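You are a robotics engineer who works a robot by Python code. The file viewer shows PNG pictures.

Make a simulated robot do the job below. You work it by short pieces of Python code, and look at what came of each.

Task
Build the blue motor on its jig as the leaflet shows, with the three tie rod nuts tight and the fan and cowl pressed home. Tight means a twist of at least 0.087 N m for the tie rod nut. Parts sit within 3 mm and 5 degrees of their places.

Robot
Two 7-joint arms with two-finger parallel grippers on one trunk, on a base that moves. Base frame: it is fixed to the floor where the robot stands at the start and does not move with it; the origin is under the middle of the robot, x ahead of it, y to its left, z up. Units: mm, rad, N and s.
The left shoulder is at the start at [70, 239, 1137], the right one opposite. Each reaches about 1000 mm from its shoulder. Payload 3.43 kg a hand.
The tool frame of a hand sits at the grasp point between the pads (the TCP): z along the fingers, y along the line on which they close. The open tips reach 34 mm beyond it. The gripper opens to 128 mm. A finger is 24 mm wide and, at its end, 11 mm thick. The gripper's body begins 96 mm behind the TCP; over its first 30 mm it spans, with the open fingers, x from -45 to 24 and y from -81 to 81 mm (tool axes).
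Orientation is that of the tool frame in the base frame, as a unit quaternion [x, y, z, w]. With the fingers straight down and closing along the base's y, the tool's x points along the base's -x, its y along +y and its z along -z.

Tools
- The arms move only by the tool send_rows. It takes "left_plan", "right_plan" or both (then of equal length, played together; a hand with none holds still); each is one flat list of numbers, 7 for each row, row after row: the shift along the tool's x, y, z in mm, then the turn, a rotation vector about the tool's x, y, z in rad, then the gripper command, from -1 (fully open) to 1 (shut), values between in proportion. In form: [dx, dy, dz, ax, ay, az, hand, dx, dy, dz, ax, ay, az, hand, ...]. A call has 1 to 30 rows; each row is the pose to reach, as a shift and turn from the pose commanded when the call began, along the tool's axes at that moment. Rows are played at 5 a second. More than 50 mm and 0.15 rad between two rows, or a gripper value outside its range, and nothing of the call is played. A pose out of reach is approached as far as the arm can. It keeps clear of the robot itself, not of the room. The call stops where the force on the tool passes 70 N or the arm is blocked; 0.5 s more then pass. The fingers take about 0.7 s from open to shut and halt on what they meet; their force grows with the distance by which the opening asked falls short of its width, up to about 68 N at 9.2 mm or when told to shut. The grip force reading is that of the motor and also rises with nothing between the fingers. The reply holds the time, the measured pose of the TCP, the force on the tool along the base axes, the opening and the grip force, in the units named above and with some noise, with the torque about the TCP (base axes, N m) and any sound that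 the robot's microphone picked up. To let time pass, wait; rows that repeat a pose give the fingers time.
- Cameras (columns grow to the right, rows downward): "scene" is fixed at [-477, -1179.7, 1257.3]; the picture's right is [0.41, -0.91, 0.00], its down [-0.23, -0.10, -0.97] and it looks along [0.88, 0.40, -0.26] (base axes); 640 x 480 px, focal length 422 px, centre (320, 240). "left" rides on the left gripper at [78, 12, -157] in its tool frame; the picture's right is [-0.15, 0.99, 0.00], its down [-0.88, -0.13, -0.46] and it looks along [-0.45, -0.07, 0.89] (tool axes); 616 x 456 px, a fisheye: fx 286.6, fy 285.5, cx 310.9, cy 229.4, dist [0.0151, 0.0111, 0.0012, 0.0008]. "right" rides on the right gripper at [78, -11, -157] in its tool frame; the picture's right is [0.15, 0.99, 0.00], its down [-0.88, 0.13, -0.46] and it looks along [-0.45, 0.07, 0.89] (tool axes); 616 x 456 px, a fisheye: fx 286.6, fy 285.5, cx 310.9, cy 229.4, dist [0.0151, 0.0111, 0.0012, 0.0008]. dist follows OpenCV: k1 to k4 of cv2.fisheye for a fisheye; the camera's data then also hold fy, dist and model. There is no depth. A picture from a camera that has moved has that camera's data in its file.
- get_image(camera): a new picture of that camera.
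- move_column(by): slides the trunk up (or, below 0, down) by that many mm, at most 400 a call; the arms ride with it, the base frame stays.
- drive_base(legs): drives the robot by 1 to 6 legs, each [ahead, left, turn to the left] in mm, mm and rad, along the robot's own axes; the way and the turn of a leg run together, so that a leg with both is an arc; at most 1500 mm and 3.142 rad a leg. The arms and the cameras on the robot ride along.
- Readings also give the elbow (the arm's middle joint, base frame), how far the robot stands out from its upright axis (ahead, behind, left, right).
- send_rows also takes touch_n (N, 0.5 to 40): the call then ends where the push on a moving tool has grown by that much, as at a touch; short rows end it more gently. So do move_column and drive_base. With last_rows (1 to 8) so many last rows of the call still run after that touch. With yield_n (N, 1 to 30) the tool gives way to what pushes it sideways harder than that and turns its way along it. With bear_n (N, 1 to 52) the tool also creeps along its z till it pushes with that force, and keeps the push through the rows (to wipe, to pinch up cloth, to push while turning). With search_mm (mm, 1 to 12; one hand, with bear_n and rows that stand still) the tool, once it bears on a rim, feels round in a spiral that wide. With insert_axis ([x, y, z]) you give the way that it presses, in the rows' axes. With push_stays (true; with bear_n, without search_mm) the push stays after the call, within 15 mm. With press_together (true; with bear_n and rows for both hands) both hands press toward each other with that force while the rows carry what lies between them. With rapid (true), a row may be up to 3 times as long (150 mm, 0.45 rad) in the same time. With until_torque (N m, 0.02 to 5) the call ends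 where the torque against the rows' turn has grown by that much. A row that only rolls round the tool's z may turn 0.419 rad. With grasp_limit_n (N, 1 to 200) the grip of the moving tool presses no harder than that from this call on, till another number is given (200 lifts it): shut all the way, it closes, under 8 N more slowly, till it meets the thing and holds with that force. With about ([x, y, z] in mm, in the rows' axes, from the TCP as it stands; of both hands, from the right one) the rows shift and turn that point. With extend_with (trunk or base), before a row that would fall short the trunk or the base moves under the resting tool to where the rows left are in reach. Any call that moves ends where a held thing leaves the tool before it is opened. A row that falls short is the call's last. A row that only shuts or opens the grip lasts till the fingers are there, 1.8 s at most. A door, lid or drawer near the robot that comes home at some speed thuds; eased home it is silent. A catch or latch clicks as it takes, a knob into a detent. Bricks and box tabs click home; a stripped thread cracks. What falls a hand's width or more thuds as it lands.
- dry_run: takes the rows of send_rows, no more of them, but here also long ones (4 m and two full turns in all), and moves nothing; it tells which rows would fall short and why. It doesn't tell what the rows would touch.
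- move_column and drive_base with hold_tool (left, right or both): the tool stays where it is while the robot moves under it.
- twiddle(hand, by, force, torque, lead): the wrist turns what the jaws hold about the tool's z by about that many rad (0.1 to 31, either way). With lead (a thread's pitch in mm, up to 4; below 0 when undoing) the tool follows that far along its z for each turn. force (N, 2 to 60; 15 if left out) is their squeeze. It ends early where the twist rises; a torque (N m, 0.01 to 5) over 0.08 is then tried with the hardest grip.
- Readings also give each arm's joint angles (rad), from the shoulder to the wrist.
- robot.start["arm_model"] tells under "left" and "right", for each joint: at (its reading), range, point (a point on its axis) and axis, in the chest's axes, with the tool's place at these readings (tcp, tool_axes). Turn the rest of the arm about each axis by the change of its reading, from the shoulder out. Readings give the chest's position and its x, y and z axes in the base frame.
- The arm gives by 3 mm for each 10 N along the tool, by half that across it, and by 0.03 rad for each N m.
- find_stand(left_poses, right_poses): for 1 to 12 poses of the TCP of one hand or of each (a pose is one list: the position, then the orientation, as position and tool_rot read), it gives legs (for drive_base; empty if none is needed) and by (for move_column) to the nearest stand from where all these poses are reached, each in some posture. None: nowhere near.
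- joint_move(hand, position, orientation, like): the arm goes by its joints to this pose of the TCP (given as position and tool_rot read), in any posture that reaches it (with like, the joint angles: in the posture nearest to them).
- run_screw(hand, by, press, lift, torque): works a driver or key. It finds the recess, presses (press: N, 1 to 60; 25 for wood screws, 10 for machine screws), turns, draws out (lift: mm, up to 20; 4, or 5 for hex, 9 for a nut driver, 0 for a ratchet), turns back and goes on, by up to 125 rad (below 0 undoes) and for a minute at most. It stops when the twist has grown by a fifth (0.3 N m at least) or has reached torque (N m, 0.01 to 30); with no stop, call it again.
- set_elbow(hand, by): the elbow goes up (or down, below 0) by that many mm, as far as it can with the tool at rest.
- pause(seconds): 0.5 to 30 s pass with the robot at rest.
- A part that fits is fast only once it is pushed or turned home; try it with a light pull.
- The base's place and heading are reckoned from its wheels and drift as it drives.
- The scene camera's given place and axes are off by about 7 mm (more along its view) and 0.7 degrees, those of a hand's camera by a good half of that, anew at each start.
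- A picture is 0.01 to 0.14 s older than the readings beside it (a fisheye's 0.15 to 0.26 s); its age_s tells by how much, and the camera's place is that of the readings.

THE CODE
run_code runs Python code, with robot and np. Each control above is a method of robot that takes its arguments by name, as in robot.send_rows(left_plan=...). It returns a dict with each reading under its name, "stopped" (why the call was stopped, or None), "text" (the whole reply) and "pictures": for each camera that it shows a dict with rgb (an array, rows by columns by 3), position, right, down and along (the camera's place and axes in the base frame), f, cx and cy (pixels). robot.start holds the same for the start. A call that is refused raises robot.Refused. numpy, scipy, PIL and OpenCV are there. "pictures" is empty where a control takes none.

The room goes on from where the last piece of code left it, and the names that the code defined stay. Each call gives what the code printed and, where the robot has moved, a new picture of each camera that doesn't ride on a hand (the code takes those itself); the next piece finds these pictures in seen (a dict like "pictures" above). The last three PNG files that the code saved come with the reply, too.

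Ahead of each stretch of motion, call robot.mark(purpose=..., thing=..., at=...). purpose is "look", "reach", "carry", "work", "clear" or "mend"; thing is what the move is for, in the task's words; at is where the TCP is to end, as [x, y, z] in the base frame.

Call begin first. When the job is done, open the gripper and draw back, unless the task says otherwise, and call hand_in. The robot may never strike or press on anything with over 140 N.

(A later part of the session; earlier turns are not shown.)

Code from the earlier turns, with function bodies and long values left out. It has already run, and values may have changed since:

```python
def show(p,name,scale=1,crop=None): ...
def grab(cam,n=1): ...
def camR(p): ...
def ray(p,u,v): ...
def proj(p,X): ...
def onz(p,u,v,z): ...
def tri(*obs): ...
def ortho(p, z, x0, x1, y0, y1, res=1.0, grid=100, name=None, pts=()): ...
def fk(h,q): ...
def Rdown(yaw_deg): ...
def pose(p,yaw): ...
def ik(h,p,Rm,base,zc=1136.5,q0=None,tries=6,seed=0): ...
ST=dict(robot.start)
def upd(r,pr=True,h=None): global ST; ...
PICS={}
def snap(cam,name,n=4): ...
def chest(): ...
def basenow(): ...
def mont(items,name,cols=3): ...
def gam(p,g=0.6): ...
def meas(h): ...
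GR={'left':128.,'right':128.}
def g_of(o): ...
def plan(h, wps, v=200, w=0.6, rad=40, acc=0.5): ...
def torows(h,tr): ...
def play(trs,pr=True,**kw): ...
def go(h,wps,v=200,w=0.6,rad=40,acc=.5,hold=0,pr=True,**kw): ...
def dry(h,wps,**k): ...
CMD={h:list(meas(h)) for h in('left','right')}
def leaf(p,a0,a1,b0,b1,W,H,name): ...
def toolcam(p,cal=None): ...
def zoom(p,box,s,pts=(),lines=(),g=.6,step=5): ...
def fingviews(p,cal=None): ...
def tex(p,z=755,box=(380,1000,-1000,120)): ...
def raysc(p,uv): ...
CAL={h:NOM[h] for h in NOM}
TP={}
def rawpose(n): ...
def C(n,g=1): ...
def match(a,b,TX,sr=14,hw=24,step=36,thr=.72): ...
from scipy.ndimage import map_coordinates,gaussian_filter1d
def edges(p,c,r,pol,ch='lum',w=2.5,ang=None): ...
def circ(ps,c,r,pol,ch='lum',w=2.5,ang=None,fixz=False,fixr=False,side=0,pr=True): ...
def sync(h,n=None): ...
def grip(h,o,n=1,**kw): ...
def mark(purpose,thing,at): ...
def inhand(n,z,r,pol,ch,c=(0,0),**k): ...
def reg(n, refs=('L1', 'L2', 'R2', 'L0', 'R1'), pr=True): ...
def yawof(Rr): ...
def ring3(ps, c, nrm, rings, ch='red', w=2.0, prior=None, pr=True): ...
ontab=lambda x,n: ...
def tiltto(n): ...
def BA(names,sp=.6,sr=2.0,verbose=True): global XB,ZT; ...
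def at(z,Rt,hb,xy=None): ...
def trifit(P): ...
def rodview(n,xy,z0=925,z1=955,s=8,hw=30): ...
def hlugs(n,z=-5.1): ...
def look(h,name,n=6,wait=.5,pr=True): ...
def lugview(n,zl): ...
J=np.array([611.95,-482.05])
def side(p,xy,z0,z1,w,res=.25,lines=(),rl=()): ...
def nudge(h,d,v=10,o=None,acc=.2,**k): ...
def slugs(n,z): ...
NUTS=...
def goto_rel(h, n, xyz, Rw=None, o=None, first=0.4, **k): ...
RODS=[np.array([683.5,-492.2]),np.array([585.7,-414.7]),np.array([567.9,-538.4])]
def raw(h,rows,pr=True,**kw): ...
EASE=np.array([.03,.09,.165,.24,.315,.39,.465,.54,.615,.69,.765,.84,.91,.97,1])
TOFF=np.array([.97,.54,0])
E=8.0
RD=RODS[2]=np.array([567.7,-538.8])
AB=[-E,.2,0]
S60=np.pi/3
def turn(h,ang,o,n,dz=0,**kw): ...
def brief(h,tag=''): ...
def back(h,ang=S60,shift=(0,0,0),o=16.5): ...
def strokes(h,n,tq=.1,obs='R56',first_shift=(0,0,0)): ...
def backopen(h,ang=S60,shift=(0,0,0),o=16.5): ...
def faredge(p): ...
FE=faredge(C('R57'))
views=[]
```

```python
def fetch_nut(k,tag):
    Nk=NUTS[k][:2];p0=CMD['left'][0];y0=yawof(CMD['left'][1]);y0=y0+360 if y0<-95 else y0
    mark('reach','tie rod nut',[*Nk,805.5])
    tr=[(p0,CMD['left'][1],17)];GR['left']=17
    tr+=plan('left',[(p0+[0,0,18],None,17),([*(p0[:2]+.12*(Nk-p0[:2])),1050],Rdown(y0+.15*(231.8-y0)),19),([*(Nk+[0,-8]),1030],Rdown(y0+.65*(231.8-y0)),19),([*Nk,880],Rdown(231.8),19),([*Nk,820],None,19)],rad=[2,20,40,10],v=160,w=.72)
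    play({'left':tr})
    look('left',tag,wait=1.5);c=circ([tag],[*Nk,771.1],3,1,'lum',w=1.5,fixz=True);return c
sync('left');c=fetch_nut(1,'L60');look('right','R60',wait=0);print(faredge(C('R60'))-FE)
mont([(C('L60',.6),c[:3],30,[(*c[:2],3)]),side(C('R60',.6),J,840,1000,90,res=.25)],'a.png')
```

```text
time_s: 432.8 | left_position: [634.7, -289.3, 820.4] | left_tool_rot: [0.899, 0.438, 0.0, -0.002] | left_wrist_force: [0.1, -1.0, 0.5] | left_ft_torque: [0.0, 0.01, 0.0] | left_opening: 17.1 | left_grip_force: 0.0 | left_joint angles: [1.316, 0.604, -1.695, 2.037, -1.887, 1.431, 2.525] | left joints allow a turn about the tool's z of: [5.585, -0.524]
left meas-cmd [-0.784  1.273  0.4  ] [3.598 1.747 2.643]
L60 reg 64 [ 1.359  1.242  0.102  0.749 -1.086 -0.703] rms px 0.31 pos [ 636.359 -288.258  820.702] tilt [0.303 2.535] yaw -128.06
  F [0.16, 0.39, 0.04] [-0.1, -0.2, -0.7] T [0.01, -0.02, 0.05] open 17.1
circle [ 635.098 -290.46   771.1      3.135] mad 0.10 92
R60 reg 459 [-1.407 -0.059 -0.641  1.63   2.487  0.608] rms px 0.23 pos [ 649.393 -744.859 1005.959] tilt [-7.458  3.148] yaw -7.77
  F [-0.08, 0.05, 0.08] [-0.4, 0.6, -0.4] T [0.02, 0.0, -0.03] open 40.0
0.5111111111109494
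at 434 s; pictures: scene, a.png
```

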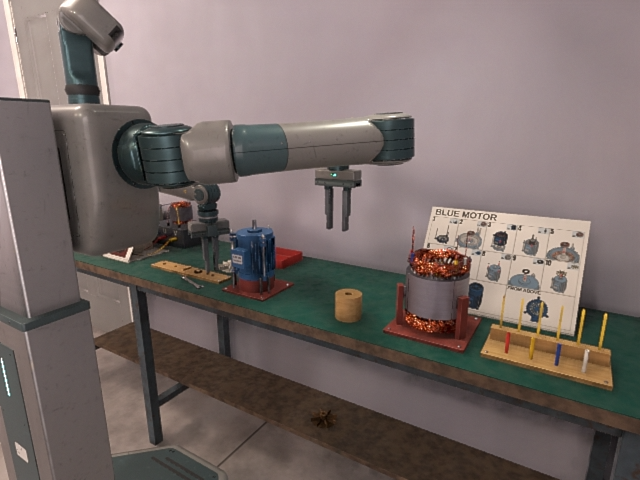

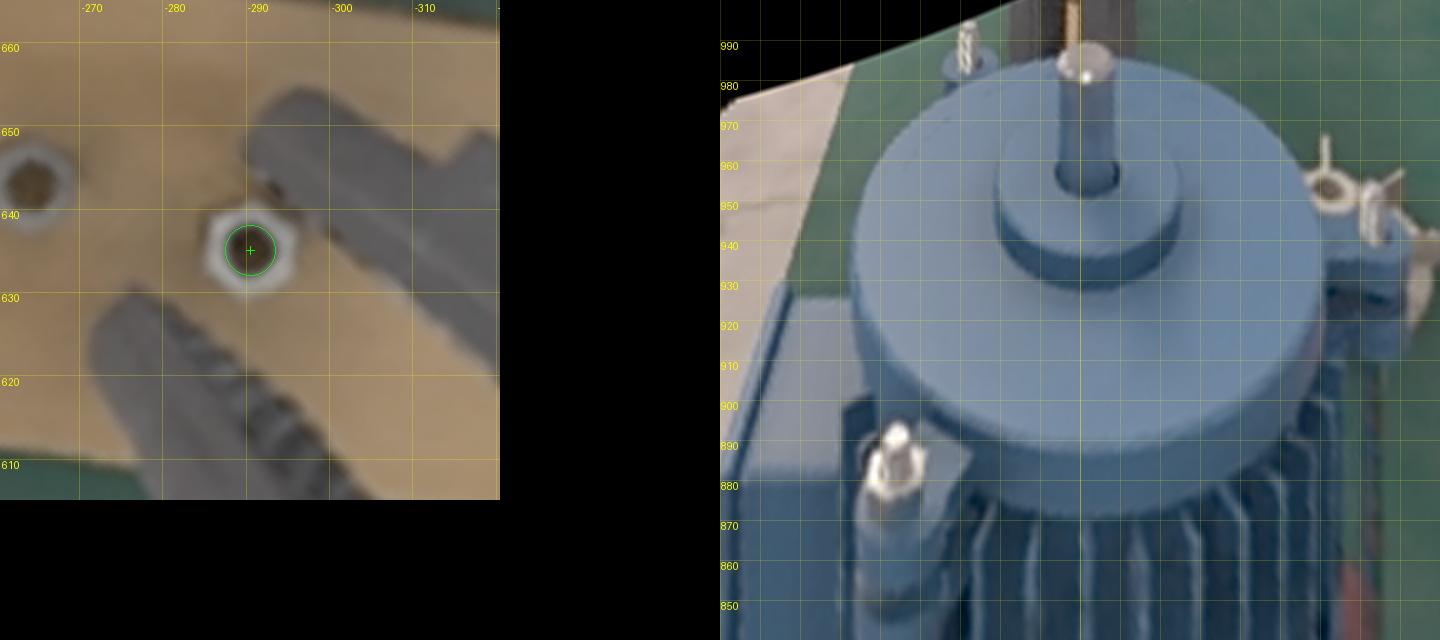

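```python
def pick_nut(c,tag,tag2):
    hbn=np.array([-.97,-.4,0]);goto_rel('left',tag,at(806,TP[tag][1],hbn,c[:2]),o=17,v=30,acc=.3,pr=False)
    grip('left',0,grasp_limit_n=20,pr=False);look('left',tag2);zn=TP[tag2][0][2]-771.1;hn=inhand(tag2,zn,3,1,'lum',c=(-1,-.3),w=2)
    return np.array([hn[0],-.35,zn+6.2]),zn
def carry_nut(tag2,RD,hb,tag3):
    sync('left',tag2);Rt=Rdown(231.8);p0=CMD['left'][0];u=(p0[:2]-RD)/np.linalg.norm(p0[:2]-RD)
    mark('carry','tie rod nut',at(947,Rt,hb,RD))
    go('left',[(p0+[0,0,60],None),(p0+[*(-8*u),205],Rt),(at(1005,Rt,hb,RD)+[*(28*u),0],None),(at(985,Rt,hb,RD),None),(at(958,Rt,hb,RD),None)],v=150,rad=[10,45,17,12],acc=.8,pr=False)
    look('left',tag3,wait=2.5);print('nut',TP[tag3][0]+TP[tag3][1].apply(hb),RD)
hb,zn=pick_nut(c,'L60','L61');print(hb)
RD=RODS[0]=np.array([683.9,-492.2])
if 8.5<ST['left_opening']<10:
    carry_nut('L61',RD,hb,'L62');look('right','R62',wait=0,pr=False);inhand('L62',zn,3,1,'lum',c=hb[:2],w=1.5)
    mont([(gam(toolcam(PICS['L62'],CAL)),[0,0,zn],18,[(*hb[:2],3)]),side(C('L62',.6),RD,925,985,15,res=.12),side(C('R62',.6),RD,930,990,30,res=.12)],'b.png')
```

```text
L61 reg 60 [ 1.478  0.976 -0.713  0.6   -0.35  -0.07 ] rms px 0.34 pos [ 636.178 -289.524  805.987] tilt [-1.72   4.475] yaw -128.05
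  F [-0.11, 0.06, -0.21] [-0.3, -0.4, 0.3] T [0.0, -0.02, -0.01] open 9.3
circle [-1.341 -0.266 34.887  3.026] mad 0.08 92
[-1.341 -0.35  41.087]
L62 reg 355 [ 0.981 -0.028 -0.008  0.045  0.342  0.401] rms px 0.21 pos [ 684.181 -491.728  999.392] tilt [-2.058  3.819] yaw -128.05
  F [0.06, 0.03, 0.11] [-1.2, 0.1, -0.7] T [-0.01, 0.01, 0.01] open 9.3
nut [ 682.994 -492.411  958.304] [ 683.9 -492.2]
circle [-1.273 -0.389 34.887  2.962] mad 0.10 92
at 444 s; pictures: scene, b.png
```

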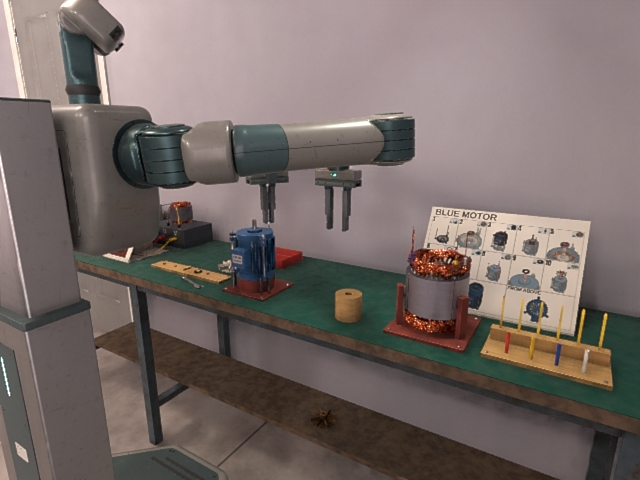

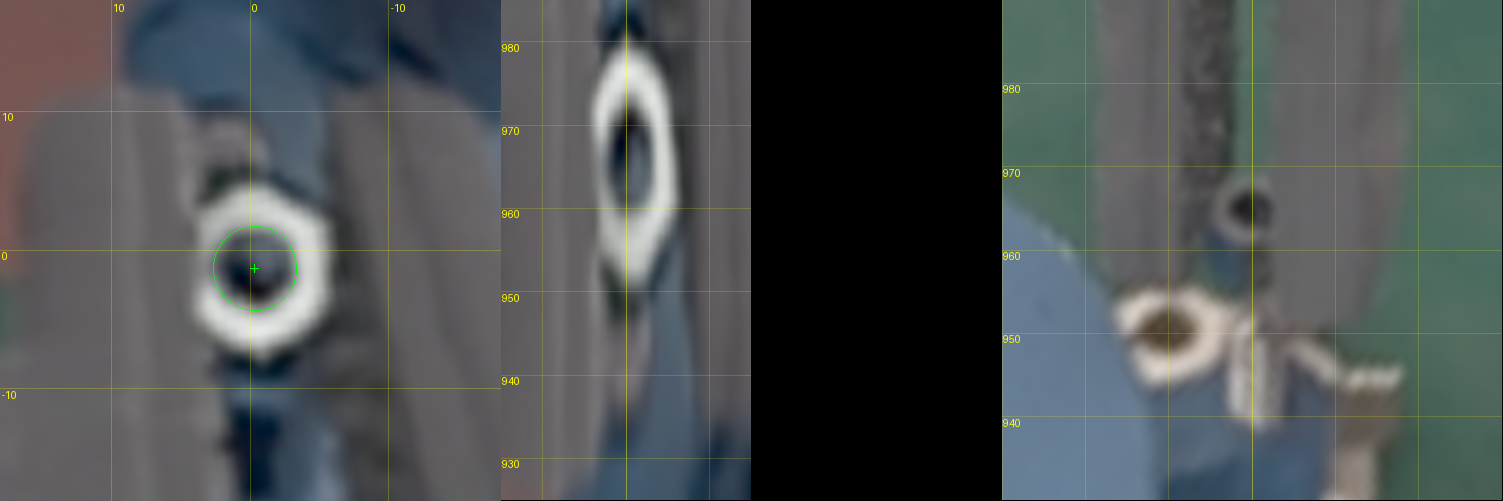

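```python
def set_nut(d,tag):
    p0=CMD['left'][0];d=np.array([*d,0.])
    go('left',[(p0+d+[0,0,-2],None),(p0+d+[0,0,-16],None)],v=8,rad=1,acc=.2,touch_n=3.5)
    look('left',tag);print('nut',TP[tag][0]+TP[tag][1].apply(hb),RD);inhand(tag,zn,3,1,'lum',c=hb[:2],w=1.5)
    look('right','R'+tag[1:],wait=0,pr=False)
    mont([(gam(toolcam(PICS[tag],CAL)),[0,0,zn],18,[(*hb[:2],3)]),side(C('R'+tag[1:],.6),RD,930,990,30,res=.12)],'b.png')
set_nut([.85,-.25],'L63')
```

```text
time_s: 446.5 | left_position: [683.5, -492.5, 986.7] | left_tool_rot: [0.899, 0.438, -0.001, -0.003] | left_wrist_force: [-0.6, -1.6, 0.7] | left_ft_torque: [-0.13, -0.01, -0.02] | left_opening: 9.3 | left_grip_force: 21.8 | left_joint angles: [1.578, 0.14, -1.546, 1.592, -1.566, 1.595, 2.51] | left joints allow a turn about the tool's z of: [5.411, -0.524] | stopped in row 11 (left hand): the force on the tool changed by as much as was asked; the commanded pose now lies on the row's line, as far along as the tool got
left meas-cmd [-2.354 -0.887  3.613] [4.524 4.42  2.643]
STOPPED stopped in row 11 (left hand): the force on the tool changed by as much as was asked; the commanded pose now lies on the row's line, as far along as the tool got
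L63 reg 341 [ 0.955  0.071  0.207 -1.105 -0.194  0.62 ] rms px 0.22 pos [ 684.455 -492.429  986.907] tilt [-3.005  1.874] yaw -128.06
  F [-0.5, -2.15, -0.03] [-0.6, -2.7, -1.8] T [-0.09, 0.01, 0.0] open 9.3
nut [ 683.229 -493.192  945.822] [ 683.9 -492.2]
circle [-1.559 -0.361 34.887  3.217] mad 0.06 92
at 447 s; pictures: scene, b.png
```

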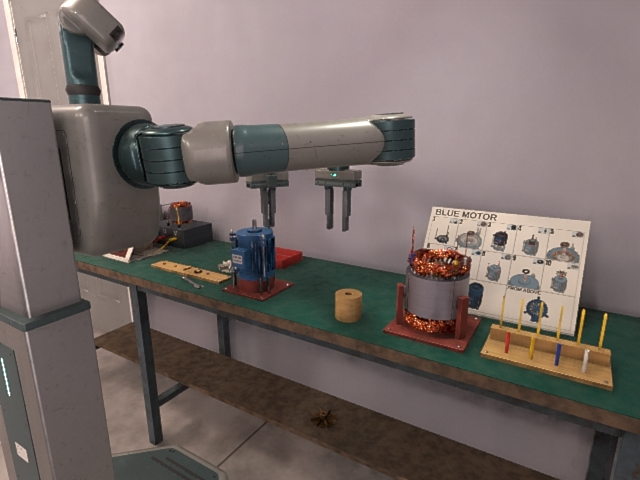

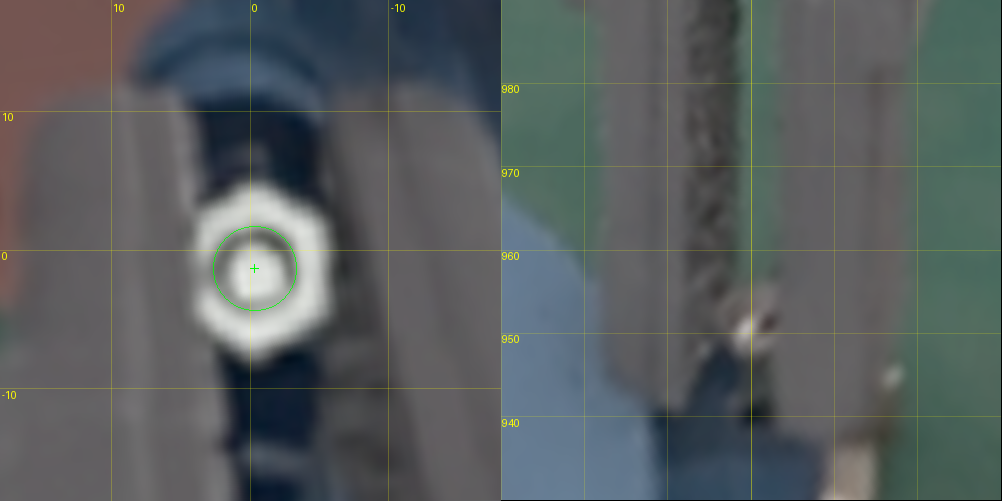

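```python
def start_nut(tag):
    mark('work','tie rod nut',[*RD,982])
    f=np.array(ST['left_mean force']);s=CMD['left'][1].inv().apply([f[0]*.2,f[1]*.2,0])
    raw('left',[[s[0],s[1],0,0,0,0,0]]*2+[[s[0],s[1],0,0,0,a,0] for a in 5.236*EASE],pr=False,bear_n=3);brief('left','start')
    raw('left',[[0,0,-.6,0,0,0,17],[0,0,-1.4,0,0,0,17]]+[[0,0,-1.4,0,0,-a,17] for a in 5.236*EASE],pr=False);brief('left','back')
    nutlook(tag)
def nutlook(tag,z=951):
    look('left',tag,wait=1);look('right','R'+tag[1:],n=8,wait=0,pr=False)
    mont([(C(tag,.6),[*RD,z],12,[(*RD,3),(*RD,5.4)]),side(C('R'+tag[1:],.6),RD,928,968,20,res=.08)],'b.png')
start_nut('L64');print(TP['L64'][0]+TP['L64'][1].apply([-.97,-.4,36]))
```

```text
start t 452.0 [684.1, -493.1, 985.0] yaw -68.6 F [-2.6, 0.6, 3.0] T [0.01, 0.0, 0.0] o 9.3 21.8  
back t 456.2 [684.1, -493.6, 985.4] yaw -128.2 F [0.2, -0.3, 0.6] T [0.01, 0.0, 0.0] o 17.4 0.1  
L64 reg 335 [ 1.197  0.404  0.023 -0.127 -0.233 -1.692] rms px 0.23 pos [ 684.497 -492.596  985.923] tilt [-1.939  1.847] yaw -128.46
  F [0.09, 0.05, -0.03] [0.5, -0.3, 0.6] T [-0.01, -0.01, 0.03] open 17.4
[ 683.511 -493.04   949.924]
at 457 s; pictures: scene, b.png
```

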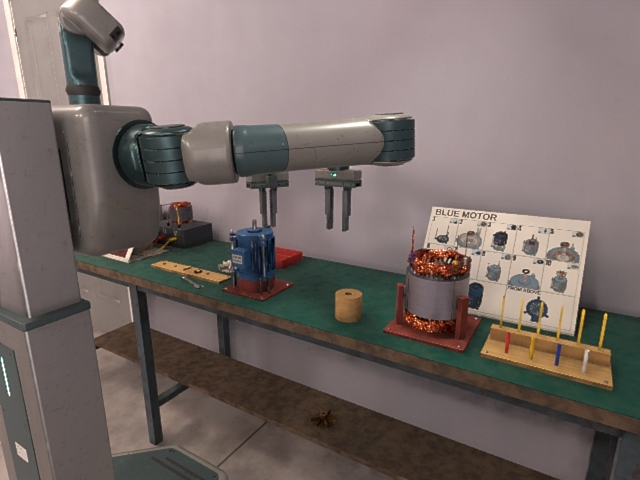

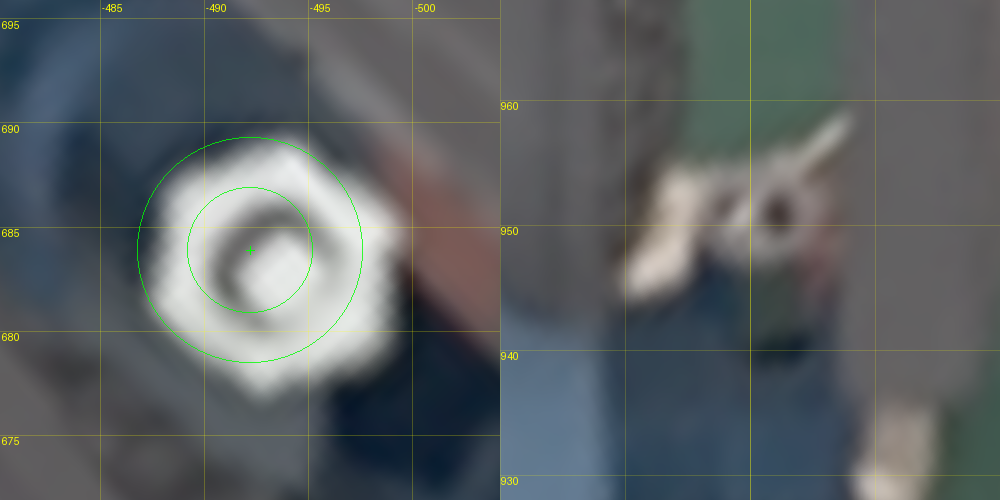

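```python
def longstrokes(n,dz0):
    for i in range(n):
        raw('left',([[0,0,dz0,0,0,0,17]] if i==0 and dz0 else [])+[[0,0,dz0 if i==0 else 0,0,0,0,0]],pr=False);brief('left','grip')
        if not 8.3<ST['left_opening']<11.6: return False
        r=raw('left',[[0,0,0,0,0,a,0] for a in 5.236*EASE],pr=False,until_torque=.16);brief('left','turn')
        if r['stopped']: return False
        if i<n-1: raw('left',[[0,0,0,0,0,0,17]]+[[0,0,0,0,0,-a,17] for a in 5.236*EASE],pr=False)
    return True
RD=RODS[0]=np.array([683.3,-492.9])
ok=longstrokes(3,-.8);print(ok)
raw('left',[[0,0,0,0,0,0,16.5]],pr=False);nutlook('L65',949)
```

```text
grip t 458.1 [683.3, -490.9, 987.3] yaw -128.6 F [-2.5, 0.8, -0.4] T [0.02, 0.1, 0.01] o 9.2 18.8  
turn t 461.6 [683.5, -491.4, 986.1] yaw -68.6 F [-3.3, 2.0, 0.1] T [-0.02, 0.11, -0.02] o 9.2 18.8  
grip t 466.6 [683.3, -492.8, 986.0] yaw -127.9 F [-0.5, 0.5, 0.3] T [-0.06, 0.03, 0.03] o 9.5 18.2  
turn t 470.2 [683.3, -492.6, 986.2] yaw -68.5 F [-0.2, -1.0, 1.1] T [0.01, 0.05, -0.02] o 9.6 18.6  
grip t 475.1 [683.4, -493.1, 987.4] yaw -128.2 F [0.1, 0.5, 0.7] T [0.04, -0.04, -0.04] o 9.3 20.4  
turn t 479.0 [683.4, -491.9, 988.1] yaw -68.2 F [0.2, -1.5, 2.8] T [-0.05, 0.07, 0.07] o 5.1 21.1  
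True
L65 reg 186 [ 0.908  1.003 -1.163  2.676 -1.496  0.897] rms px 0.24 pos [ 683.708 -491.697  986.937] tilt [4.167 4.031] yaw -68.38
  F [-0.07, 0.05, 0.19] [-0.1, -0.4, -0.1] T [-0.01, -0.01, -0.01] open 16.2
at 481 s; pictures: scene, b.png
```

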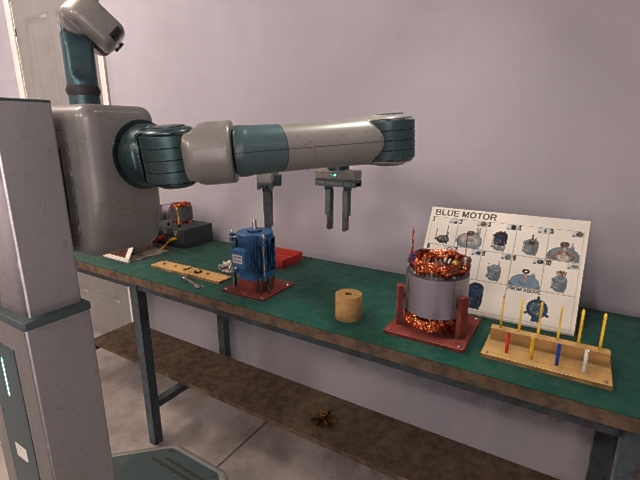

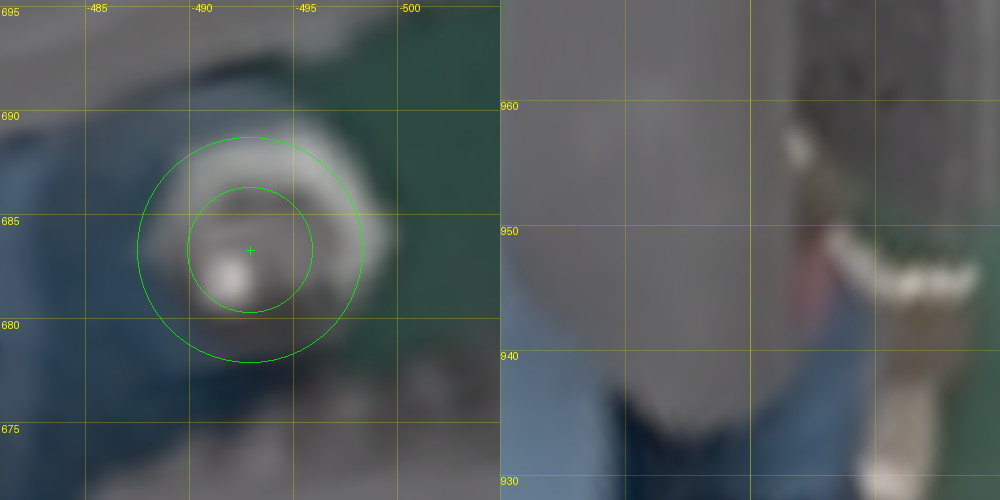

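```python
def hexfit(n,c,z):
    p=C(n);im=p['rgb'].astype(float)[...,0];best=(-1,)
    t=np.linspace(-2.4,2.4,7)
    def sc(x):
        a=np.radians(x[2]+30+60*np.arange(6));nn=np.stack([np.cos(a),np.sin(a)],-1);tt=nn[:,::-1]*[-1,1];v=[]
        for rr in(4.6,5.9):
            P=x[:2]+nn[:,None]*rr+tt[:,None]*t[None,:,None];uv=proj(p,np.concatenate([P,np.full(P.shape[:2]+(1,),float(z))],-1));v.append(np.sqrt(np.maximum(map_coordinates(im,[uv[...,1],uv[...,0]],order=1),0)))
        return (v[0]-v[1]).mean()
    from scipy.optimize import minimize
    rs=[minimize(lambda x:-sc(x*[1,1,10]),[c[0],c[1],a/10],method='Nelder-Mead',options=dict(initial_simplex=np.array([c[0],c[1],a/10])+np.r_[[[0,0,0]],np.eye(3)*.6])) for a in(0,20,40)]
    x=min(rs,key=lambda s:s.fun).x*[1,1,10];x[2]%=60;return x
print(hexfit('L64',RD,951),hexfit('L65',RD,949))
ph=hexfit('L65',RD,949)[2]-60
def edgegrip(sg):
    global AB,hb
    AB=[sg*E,.2,0];hb=np.array([sg*E-TOFF[0],-.35,0])
edgegrip(1);sync('left','L65')
go('left',[(at(988.3,Rdown(ph),hb,RD),Rdown(ph),16.5)],w=.7,acc=.3,pr=False)
nutlook('L66',949);print(hexfit('L66',RD,949),'grip point',TP['L66'][0]+TP['L66'][1].apply(hb+[0,0,36]))
```

```text
[ 683.15  -493.317   53.13 ] [ 683.807 -493.865   36.615]
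L66 reg 559 [-0.5    1.195 -0.921 -0.189 -0.945 -0.334] rms px 0.19 pos [ 688.7   -495.505  987.779] tilt [-5.579 -2.776] yaw -23.33
  F [0.15, -0.08, 0.11] [-0.9, 0.1, 0.4] T [0.0, 0.03, 0.02] open 16.2
[ 683.753 -493.068   40.072] grip point [ 681.905 -493.142  951.81 ]
at 484 s; pictures: scene, b.png
```

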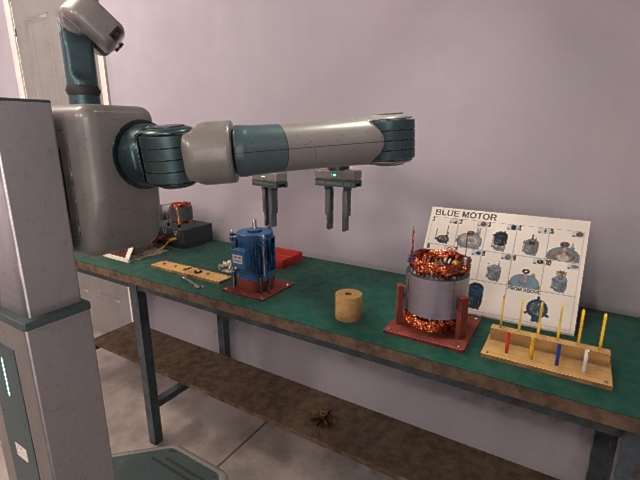

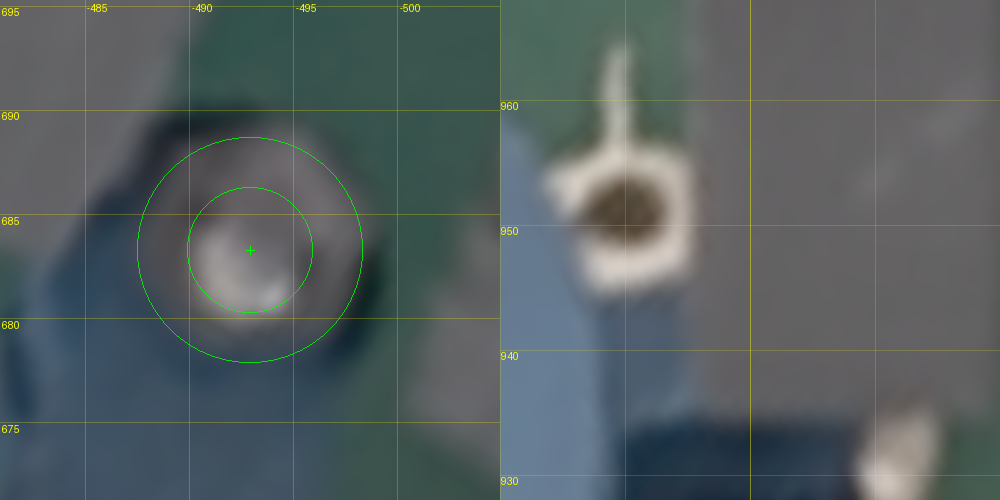

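```python
def faredge(p,cols=range(300,390,10)):
    im=np.array(side(p,J,960,1000,40,res=.2)).astype(float);zs=[]
    for c in cols:
        v=(im[...,2]-im[...,1])[:,c:c+10].mean(1);g=gaussian_filter1d(v,3,order=1);zs.append(1000-.2*g.argmax())
    return np.mean(zs)
LC=range(0,30,10);RC=range(300,390,10);FE0={LC:faredge(C('R46'),LC),RC:faredge(C('R46'),RC)};print(FE0,[faredge(C(n),LC) for n in('R60','R66')])
def twist(h):
    r_=meas(h)[1].apply(AB)*1e-3;return ST[h+'_ft_torque'][2]-np.cross(r_,ST[h+'_wrist_force'])[2]
def strokes(h,n,obs,cols,tq=.13):
    for i in range(n):
        r=back(h)
        if r['stopped'] or not 7.5<ST[h+'_opening']<11.8: brief(h,'BACK');break
        f0=ST[h+'_wrist_force'];o0=ST[h+'_opening']
        r=turn(h,S60,0,7,until_torque=tq);p=C(obs);p['rgb']=grab('right',4)['rgb'];fe=faredge(p,cols)-FE0[cols]
        brief(h,'%d %s %s edge %+.2f twist %.3f'%(i,f0,o0,fe,twist(h)))
        if r['stopped'] or fe>1.3 or twist(h)>.09 or ST[h+'_opening']>o0+.5: break
    return r
nudge('left',[1.4,.1,-5.7],v=14,pr=False);grip('left',0,pr=False);brief('left','grip')
r=turn('left',np.radians(-23.3+38.2),0,2,until_torque=.13);brief('left')
if not r['stopped']: r=strokes('left',10,'R66',LC)
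look('right','R67',wait=0,pr=False);mont([side(C('R67',.6),J,840,1000,100,res=.25)],'a.png')
```

```text
{range(0, 30, 10): np.float64(975.1333333333333), range(300, 390, 10): np.float64(979.7111111111111)} [np.float64(975.1333333333333), np.float64(977.0)]
grip t 485.4 [692.1, -496.0, 983.3] yaw -23.2 F [1.5, 1.5, 1.1] T [0.09, 0.02, -0.01] o 9.0 35.8  
 t 486.3 [690.4, -498.6, 983.6] yaw -38.2 F [0.5, -0.3, 2.3] T [0.02, 0.08, 0.03] o 8.9 35.2  
0 [-0.8, 2.2, 0.1] 9.4 edge +0.00 twist -0.013 t 491.6 [691.2, -498.4, 982.3] yaw -38.2 F [1.8, -0.4, 0.0] T [0.03, -0.03, -0.02] o 9.4 25.0  
1 [-0.9, 2.5, 0.3] 9.5 edge +1.67 twist 0.033 t 496.4 [690.9, -497.6, 983.6] yaw -38.2 F [0.4, 3.4, -0.2] T [0.11, -0.04, 0.01] o 9.4 21.4
at 496 s; pictures: scene, a.png
```

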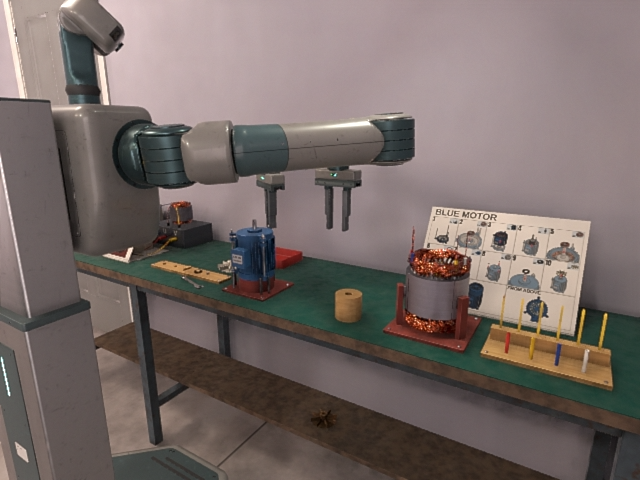

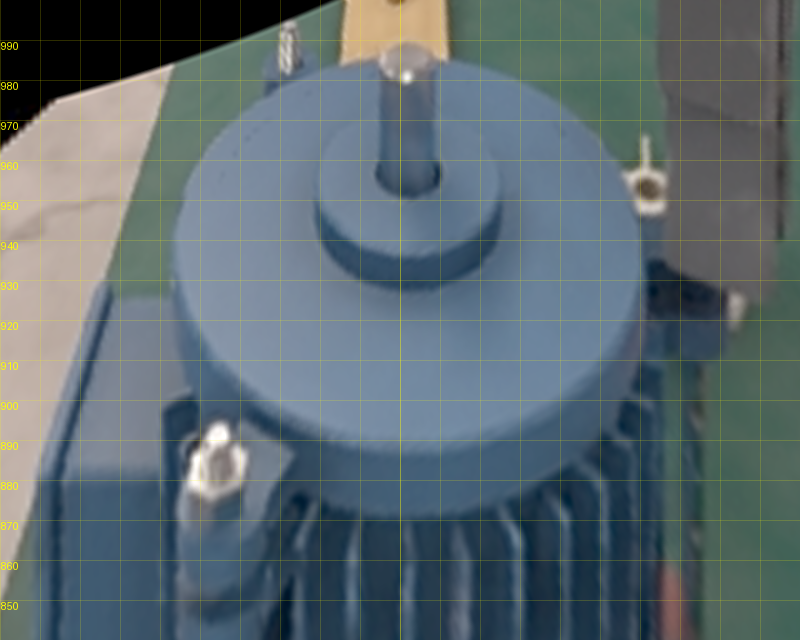

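```python
print([faredge(C(n),RC)-FE0[RC] for n in('R57','R60','R66','R67')])
r=strokes('left',10,'R67',RC)
look('right','R68',wait=0,pr=False);mont([side(C('R68',.6),J,840,1000,100,res=.25)],'a.png')
```

```text
[np.float64(-0.3999999999998636), np.float64(0.11111111111108585), np.float64(0.42222222222233086), np.float64(0.11111111111131322)]
0 [-0.8, 3.4, 1.2] 9.3 edge +0.40 twist 0.032 t 501.5 [690.1, -497.2, 982.4] yaw -38.1 F [-0.6, 0.8, 0.5] T [0.09, -0.08, 0.03] o 9.3 28.9  
1 [0.1, 1.7, 0.4] 9.3 edge +0.42 twist -0.034 t 506.6 [690.5, -496.8, 982.2] yaw -38.2 F [2.0, -2.3, -0.6] T [-0.04, -0.05, -0.03] o 9.3 30.5  
2 [-2.1, 0.6, -0.6] 9.2 edge +0.11 twist 0.001 t 511.7 [690.1, -498.1, 981.7] yaw -38.2 F [1.1, -0.7, 0.3] T [0.05, -0.15, 0.0] o 9.2 31.9  
3 [-1.4, 1.2, 0.5] 9.2 edge +0.31 twist 0.017 t 516.8 [690.0, -497.8, 982.4] yaw -38.2 F [-0.1, 1.2, -0.1] T [0.1, -0.01, 0.01] o 8.9 35.2  
4 [-0.1, 2.0, -0.4] 9.0 edge +0.47 twist -0.003 t 521.4 [690.9, -498.0, 983.1] yaw -37.8 F [-1.9, 1.1, 0.4] T [0.09, 0.06, 0.0] o 9.0 32.9  
5 [0.7, 2.8, 0.5] 9.0 edge +0.38 twist -0.010 t 526.9 [689.8, -497.8, 980.9] yaw -38.2 F [0.2, 1.4, -0.6] T [0.01, 0.07, -0.02] o 9.0 32.0  
6 [1.4, 2.2, 0.5] 9.0 edge +0.07 twist 0.051 t 532.0 [689.5, -498.9, 982.4] yaw -38.4 F [-1.5, 1.4, 0.8] T [0.07, 0.04, 0.05] o 9.0 31.8  
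7 [0.1, 1.9, 0.2] 9.0 edge +0.09 twist -0.011 t 537.1 [690.3, -497.4, 982.3] yaw -38.3 F [-0.1, 1.5, -0.7] T [0.06, -0.02, -0.02] o 9.0 32.6  
8 [-1.1, 3.5, 0.1] 8.9 edge +0.40 twist 0.003 t 542.0 [689.7, -497.4, 981.3] yaw -38.2 F [0.7, 1.6, -0.3] T [0.01, -0.03, -0.01] o 8.9 38.0  
9 [-2.6, 2.5, 0.2] 9.3 edge +0.09 twist 0.003 t 547.1 [689.8, -497.4, 983.0] yaw -38.2 F [-2.1, 2.3, 0.4] T [0.03, 0.05, 0.0] o 9.3 21.9
at 547 s; pictures: scene, a.png
```

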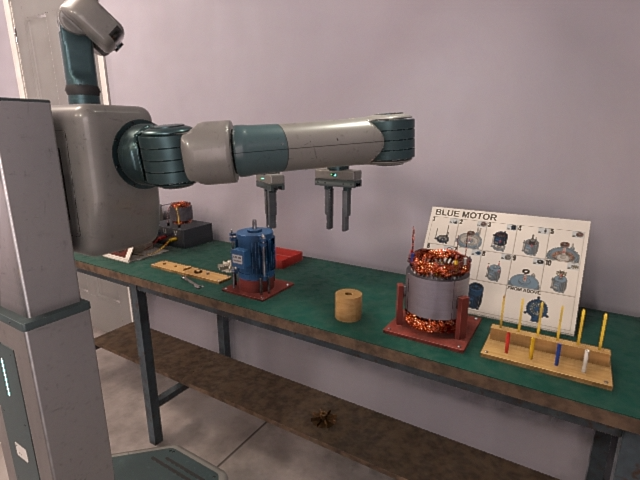

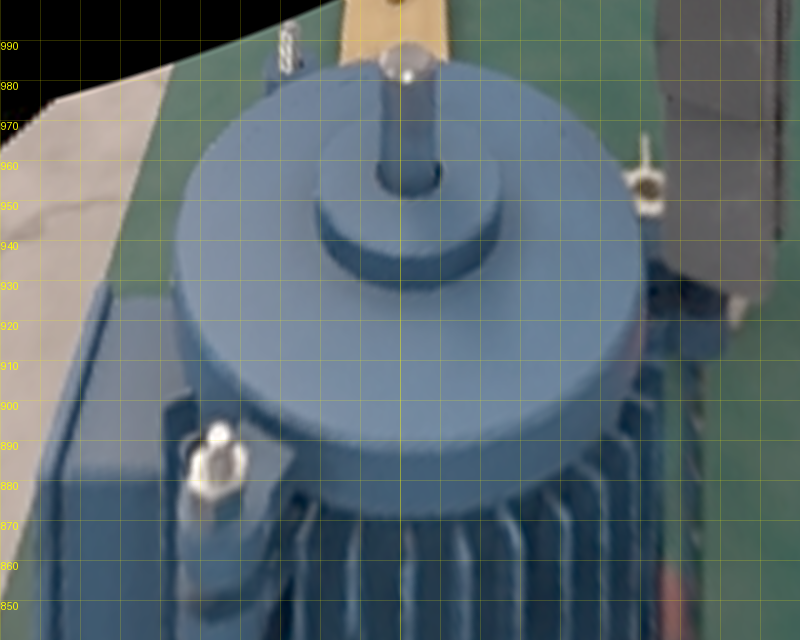

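```python
backopen('left',shift=CMD['left'][1].inv().apply([0,.4,0]))
look('left','L69',n=10);look('right','R69',n=8,wait=0,pr=False);S=snap('scene','S69',8)
mont([(C(n,.5),[*RD,948],12,[(*RD,3),(*RD,5.4)]) for n in('L66','L69')]+[side(C('R69',.6),RD,928,968,20,res=.08),zoom(S,(240,212,290,262),10,step=10)],'b.png',2);print(hexfit('L69',RD,948))
```

```text
L69 reg 686 [-2.1    0.013  0.508  0.521  2.218  0.49 ] rms px 0.19 pos [ 691.3   -490.287  981.808] tilt [-5.594 -3.909] yaw 21.86
  F [-0.43, 0.06, 0.35] [-1.1, 0.6, -0.5] T [0.02, 0.02, 0.01] open 16.3
[ 683.732 -492.84    21.07 ]
at 550 s; pictures: scene, b.png
```

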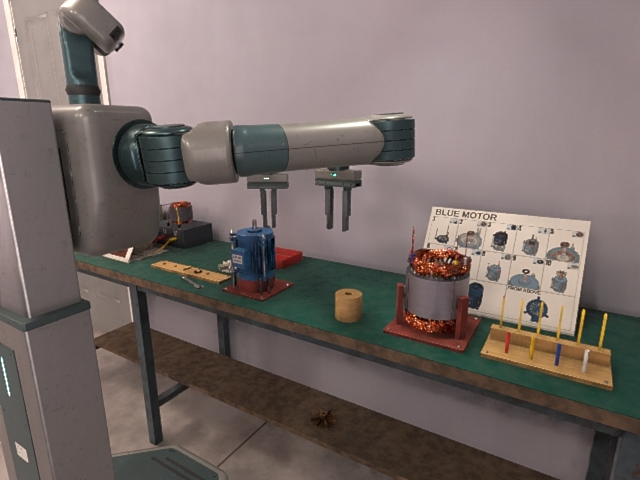

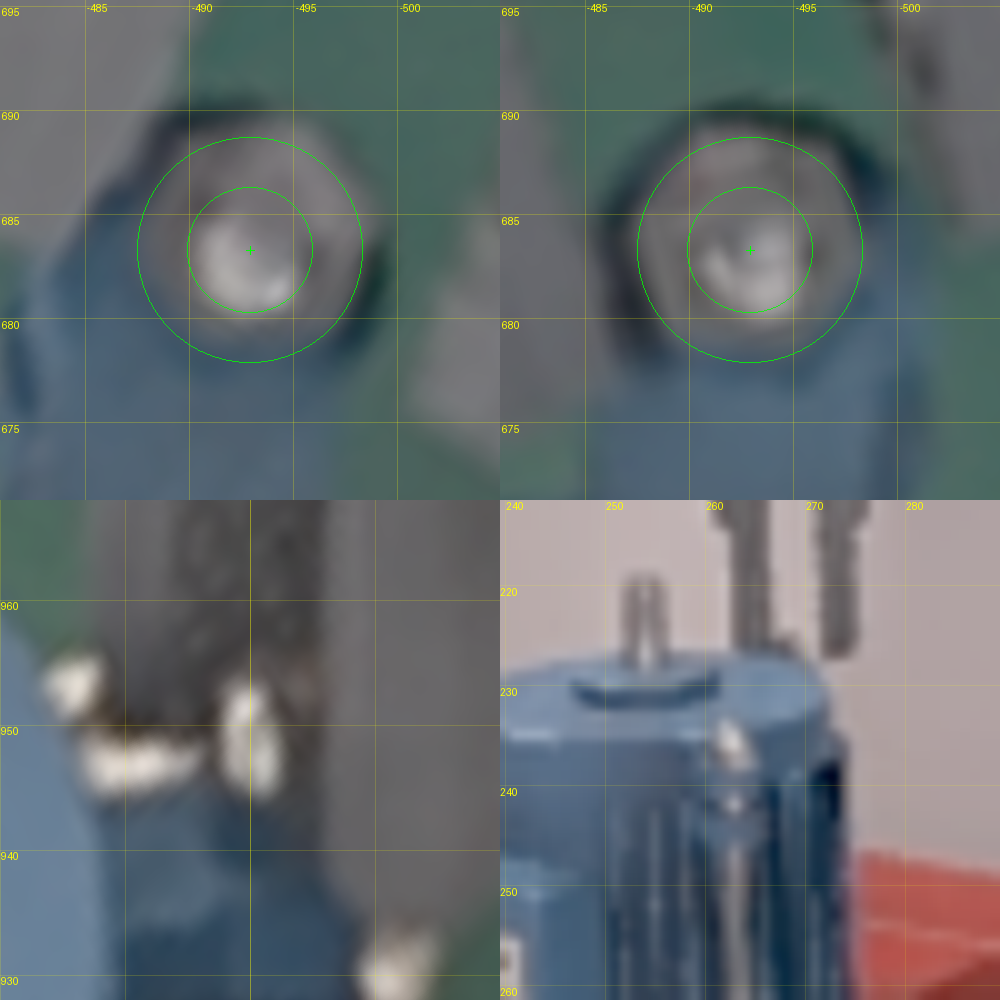

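```python
grip('left',0,pr=False);r=turn('left',S60,0,7,until_torque=.13);brief('left','twist %.3f'%twist('left'))
if not r['stopped'] and twist('left')<.09: r=strokes('left',3,'R69',RC)
look('right','R70',wait=0,pr=False);mont([side(C(n,.6),J,840,1000,100,res=.25) for n in('R68','R70')],'a.png')
```

```text
twist 0.034 t 552.9 [689.7, -498.8, 981.3] yaw -38.3 F [1.9, -0.9, 0.3] T [-0.04, -0.01, 0.03] o 9.2 32.6  
0 [-1.3, 1.4, -0.2] 9.0 edge -0.07 twist -0.066 t 558.1 [691.1, -496.5, 981.7] yaw -24.4 F [-0.8, -0.4, -0.6] T [-0.02, -0.05, -0.06] o 9.0 22.0 stopped in row 6 (left hand): the torque grew by the amount asked; the commanded pose is now the measured one
at 558 s; pictures: scene, a.png
```

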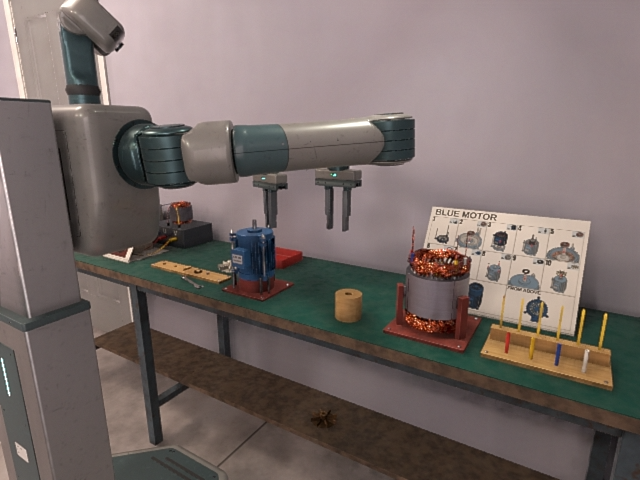

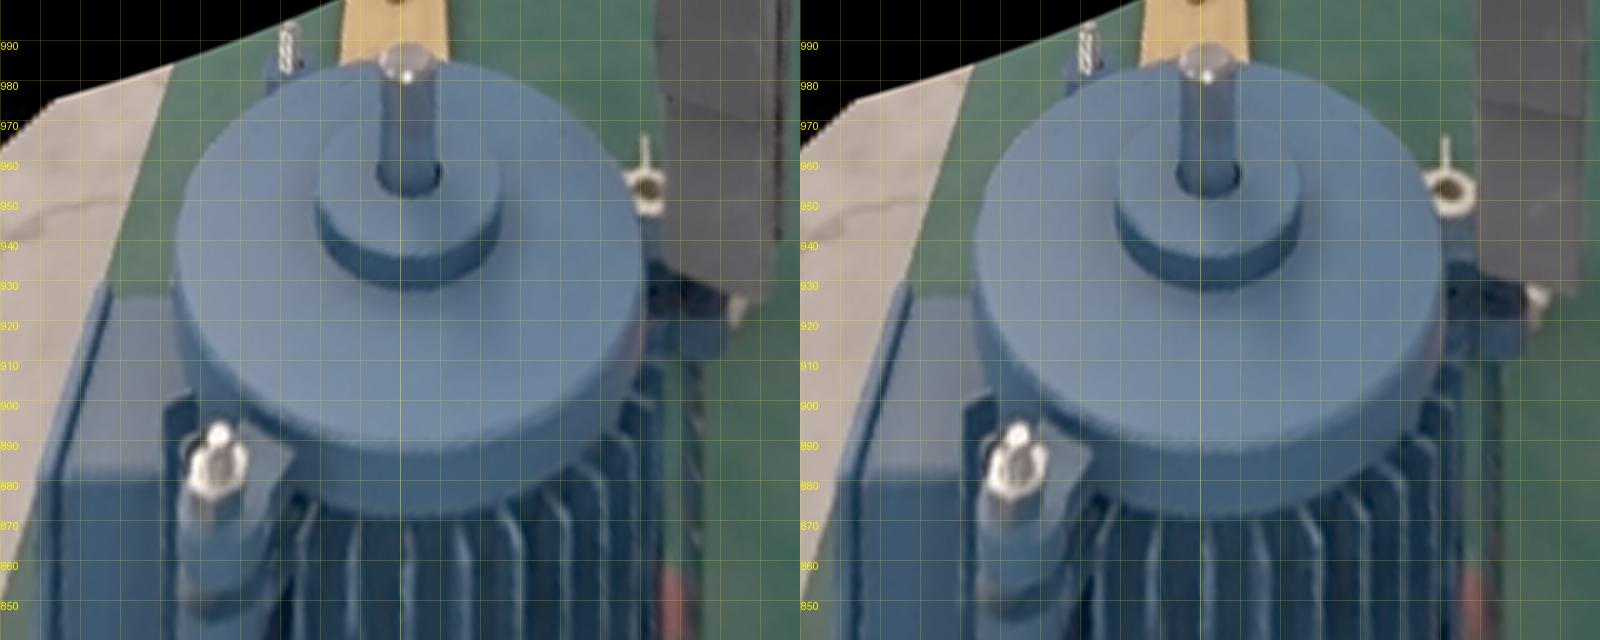

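```python
def tw(h,n=3):
    v=[twist(h)]
    for _ in range(n-1): upd(robot.pause(seconds=.5),False);v.append(twist(h))
    return np.round(v,3)
grip('left',0,pr=False,grasp_limit_n=200);brief('left','grip %.3f'%twist('left'))
for i in range(3):
    r=turn('left',.06,0,3,until_torque=.22);t=tw('left',2);brief('left','%s %s'%(t,r['stopped']))
    if r['stopped'] or t.mean()>.1: break
```

```text
grip 0.077 t 558.9 [691.2, -496.4, 981.7] yaw -24.2 F [-2.6, 0.8, 0.7] T [0.15, -0.04, 0.08] o 8.7 67.7  
[ 0.051 -0.011] None t 560.6 [691.0, -496.7, 981.7] yaw -27.4 F [-2.2, 1.1, -0.5] T [-0.03, 0.08, -0.01] o 8.7 67.8  
[0.127 0.145] None t 562.3 [691.8, -497.3, 982.7] yaw -30.7 F [-2.0, 0.5, 0.0] T [0.07, 0.14, 0.15] o 8.7 68.2
at 562 s; pictures: scene
```

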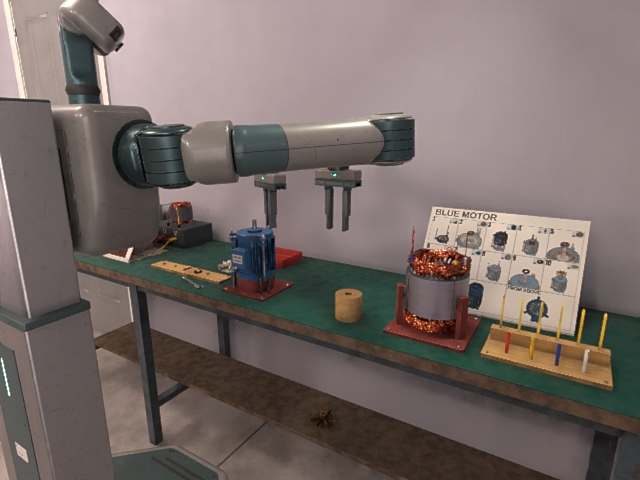

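```python
r=turn('left',.2,0,10,until_torque=.11);t=tw('left',2);brief('left','%s'%(t,))
```

```text
[ 0.022 -0.007] t 567.0 [690.5, -498.4, 982.0] yaw -41.6 F [0.5, -1.6, 0.5] T [-0.01, -0.03, 0.0] o 8.7 67.9
at 567 s; pictures: scene
```

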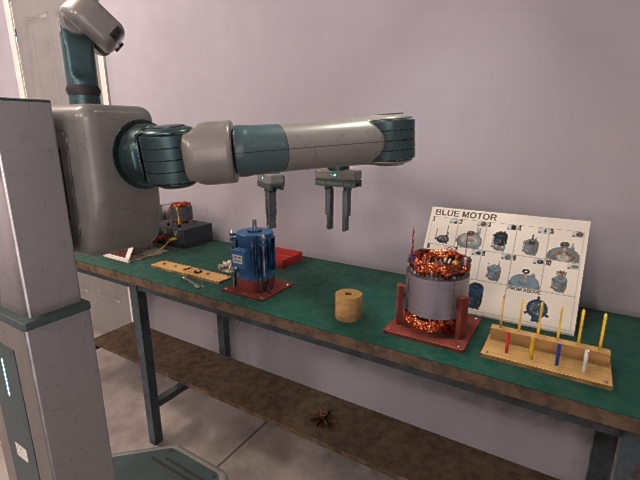

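```python
back('left',shift=CMD['left'][1].inv().apply([-.6,0,0]));brief('left','grip %.3f'%twist('left'))
r=turn('left',.6,0,20,until_torque=.17);brief('left','twist %.3f'%twist('left'))
```

```text
grip 0.082 t 569.7 [691.4, -490.5, 982.7] yaw 18.6 F [-0.8, 1.3, 0.4] T [-0.08, 0.08, 0.07] o 8.7 68.4  
twist 0.032 t 572.4 [691.3, -491.6, 982.5] yaw 9.3 F [-1.0, 1.4, -0.3] T [0.02, -0.03, 0.02] o 8.7 67.2 stopped in row 7 (left hand): the torque grew by the amount asked; the commanded pose is now the measured one
at 572 s; pictures: scene
```

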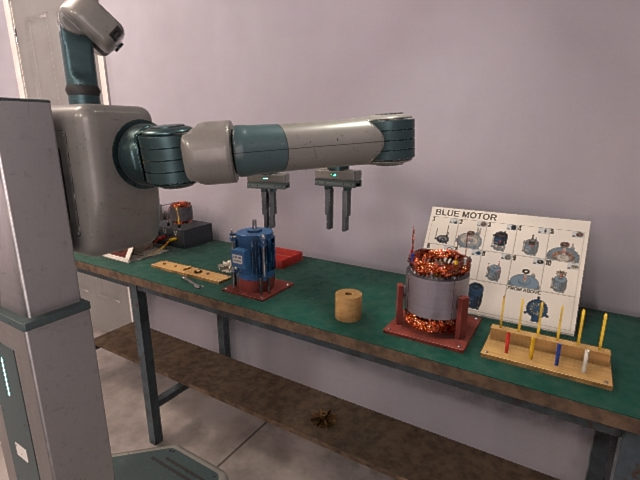

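```python
PH={0:9.3,2:81.9}
sync('left');c=fetch_nut(0,'L71');look('right','R71',wait=0,pr=False)
mont([(C('L71',.6),c[:3],30,[(*c[:2],3)]),side(C('R71',.6),J,840,1000,90,res=.25)]+[(C(n,.6),[*RODS[1],953],10,[(*RODS[1],2.2)]) for n in('L66','L69','L64')],'a.png')
hb,zn=pick_nut(c,'L71','L72');print(hb)
RD=RODS[1]
if 8.5<ST['left_opening']<10:
    carry_nut('L72',RD,hb,'L73');look('right','R73',wait=0,pr=False);inhand('L73',zn,3,1,'lum',c=hb[:2],w=1.5)
    mont([(gam(toolcam(PICS['L73'],CAL)),[0,0,zn],18,[(*hb[:2],3)]),side(C('L73',.6),RD,925,985,15,res=.12),side(C('R73',.6),RD,930,990,30,res=.12)],'b.png')
```

```text
time_s: 580.9 | left_position: [643.3, -264.6, 820.1] | left_tool_rot: [0.899, 0.439, -0.002, -0.001] | left_wrist_force: [0.4, 1.1, -0.6] | left_ft_torque: [0.01, 0.02, -0.01] | left_opening: 19.7 | left_grip_force: 0.1 | left_joint angles: [1.33, 0.66, -1.714, 2.039, -1.874, 1.4, 2.477] | left joints allow a turn about the tool's z of: [5.585, -0.524]
left meas-cmd [ 0.121 -0.53   0.1  ] [0.052 4.47  4.44 ]
L71 reg 77 [ 0.413  1.02  -0.721  0.598 -0.08  -0.089] rms px 0.33 pos [ 643.613 -263.58   819.479] tilt [-3.505 -1.412] yaw -127.96
  F [0.24, -0.01, 0.09] [0.3, 0.4, 0.1] T [0.0, -0.01, 0.03] open 19.7
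circle [ 642.829 -264.018  771.1      3.149] mad 0.08 92
L72 reg 58 [ 1.766  1.752 -1.488  0.665 -0.511  0.377] rms px 0.35 pos [ 644.066 -262.848  806.612] tilt [-8.532  0.441] yaw -127.89
  F [-0.05, -0.07, 0.22] [-0.4, -0.5, -0.4] T [0.0, 0.02, 0.0] open 9.2
circle [-1.732 -0.408 35.512  3.038] mad 0.07 92
[-1.732 -0.35  41.712]
L73 reg 369 [ 1.351  0.316 -0.591  0.785 -0.43  -0.784] rms px 0.19 pos [ 585.251 -413.384  999.209] tilt [ 5.774 -1.664] yaw -128.49
  F [-0.15, 0.06, -0.1] [0.3, -0.4, -0.1] T [0.0, 0.02, 0.0] open 9.2
nut [ 584.14  -414.591  957.491] [ 585.7 -414.7]
circle [-1.343 -0.074 35.512  3.349] mad 0.11 77
at 591 s; pictures: scene, b.png
```

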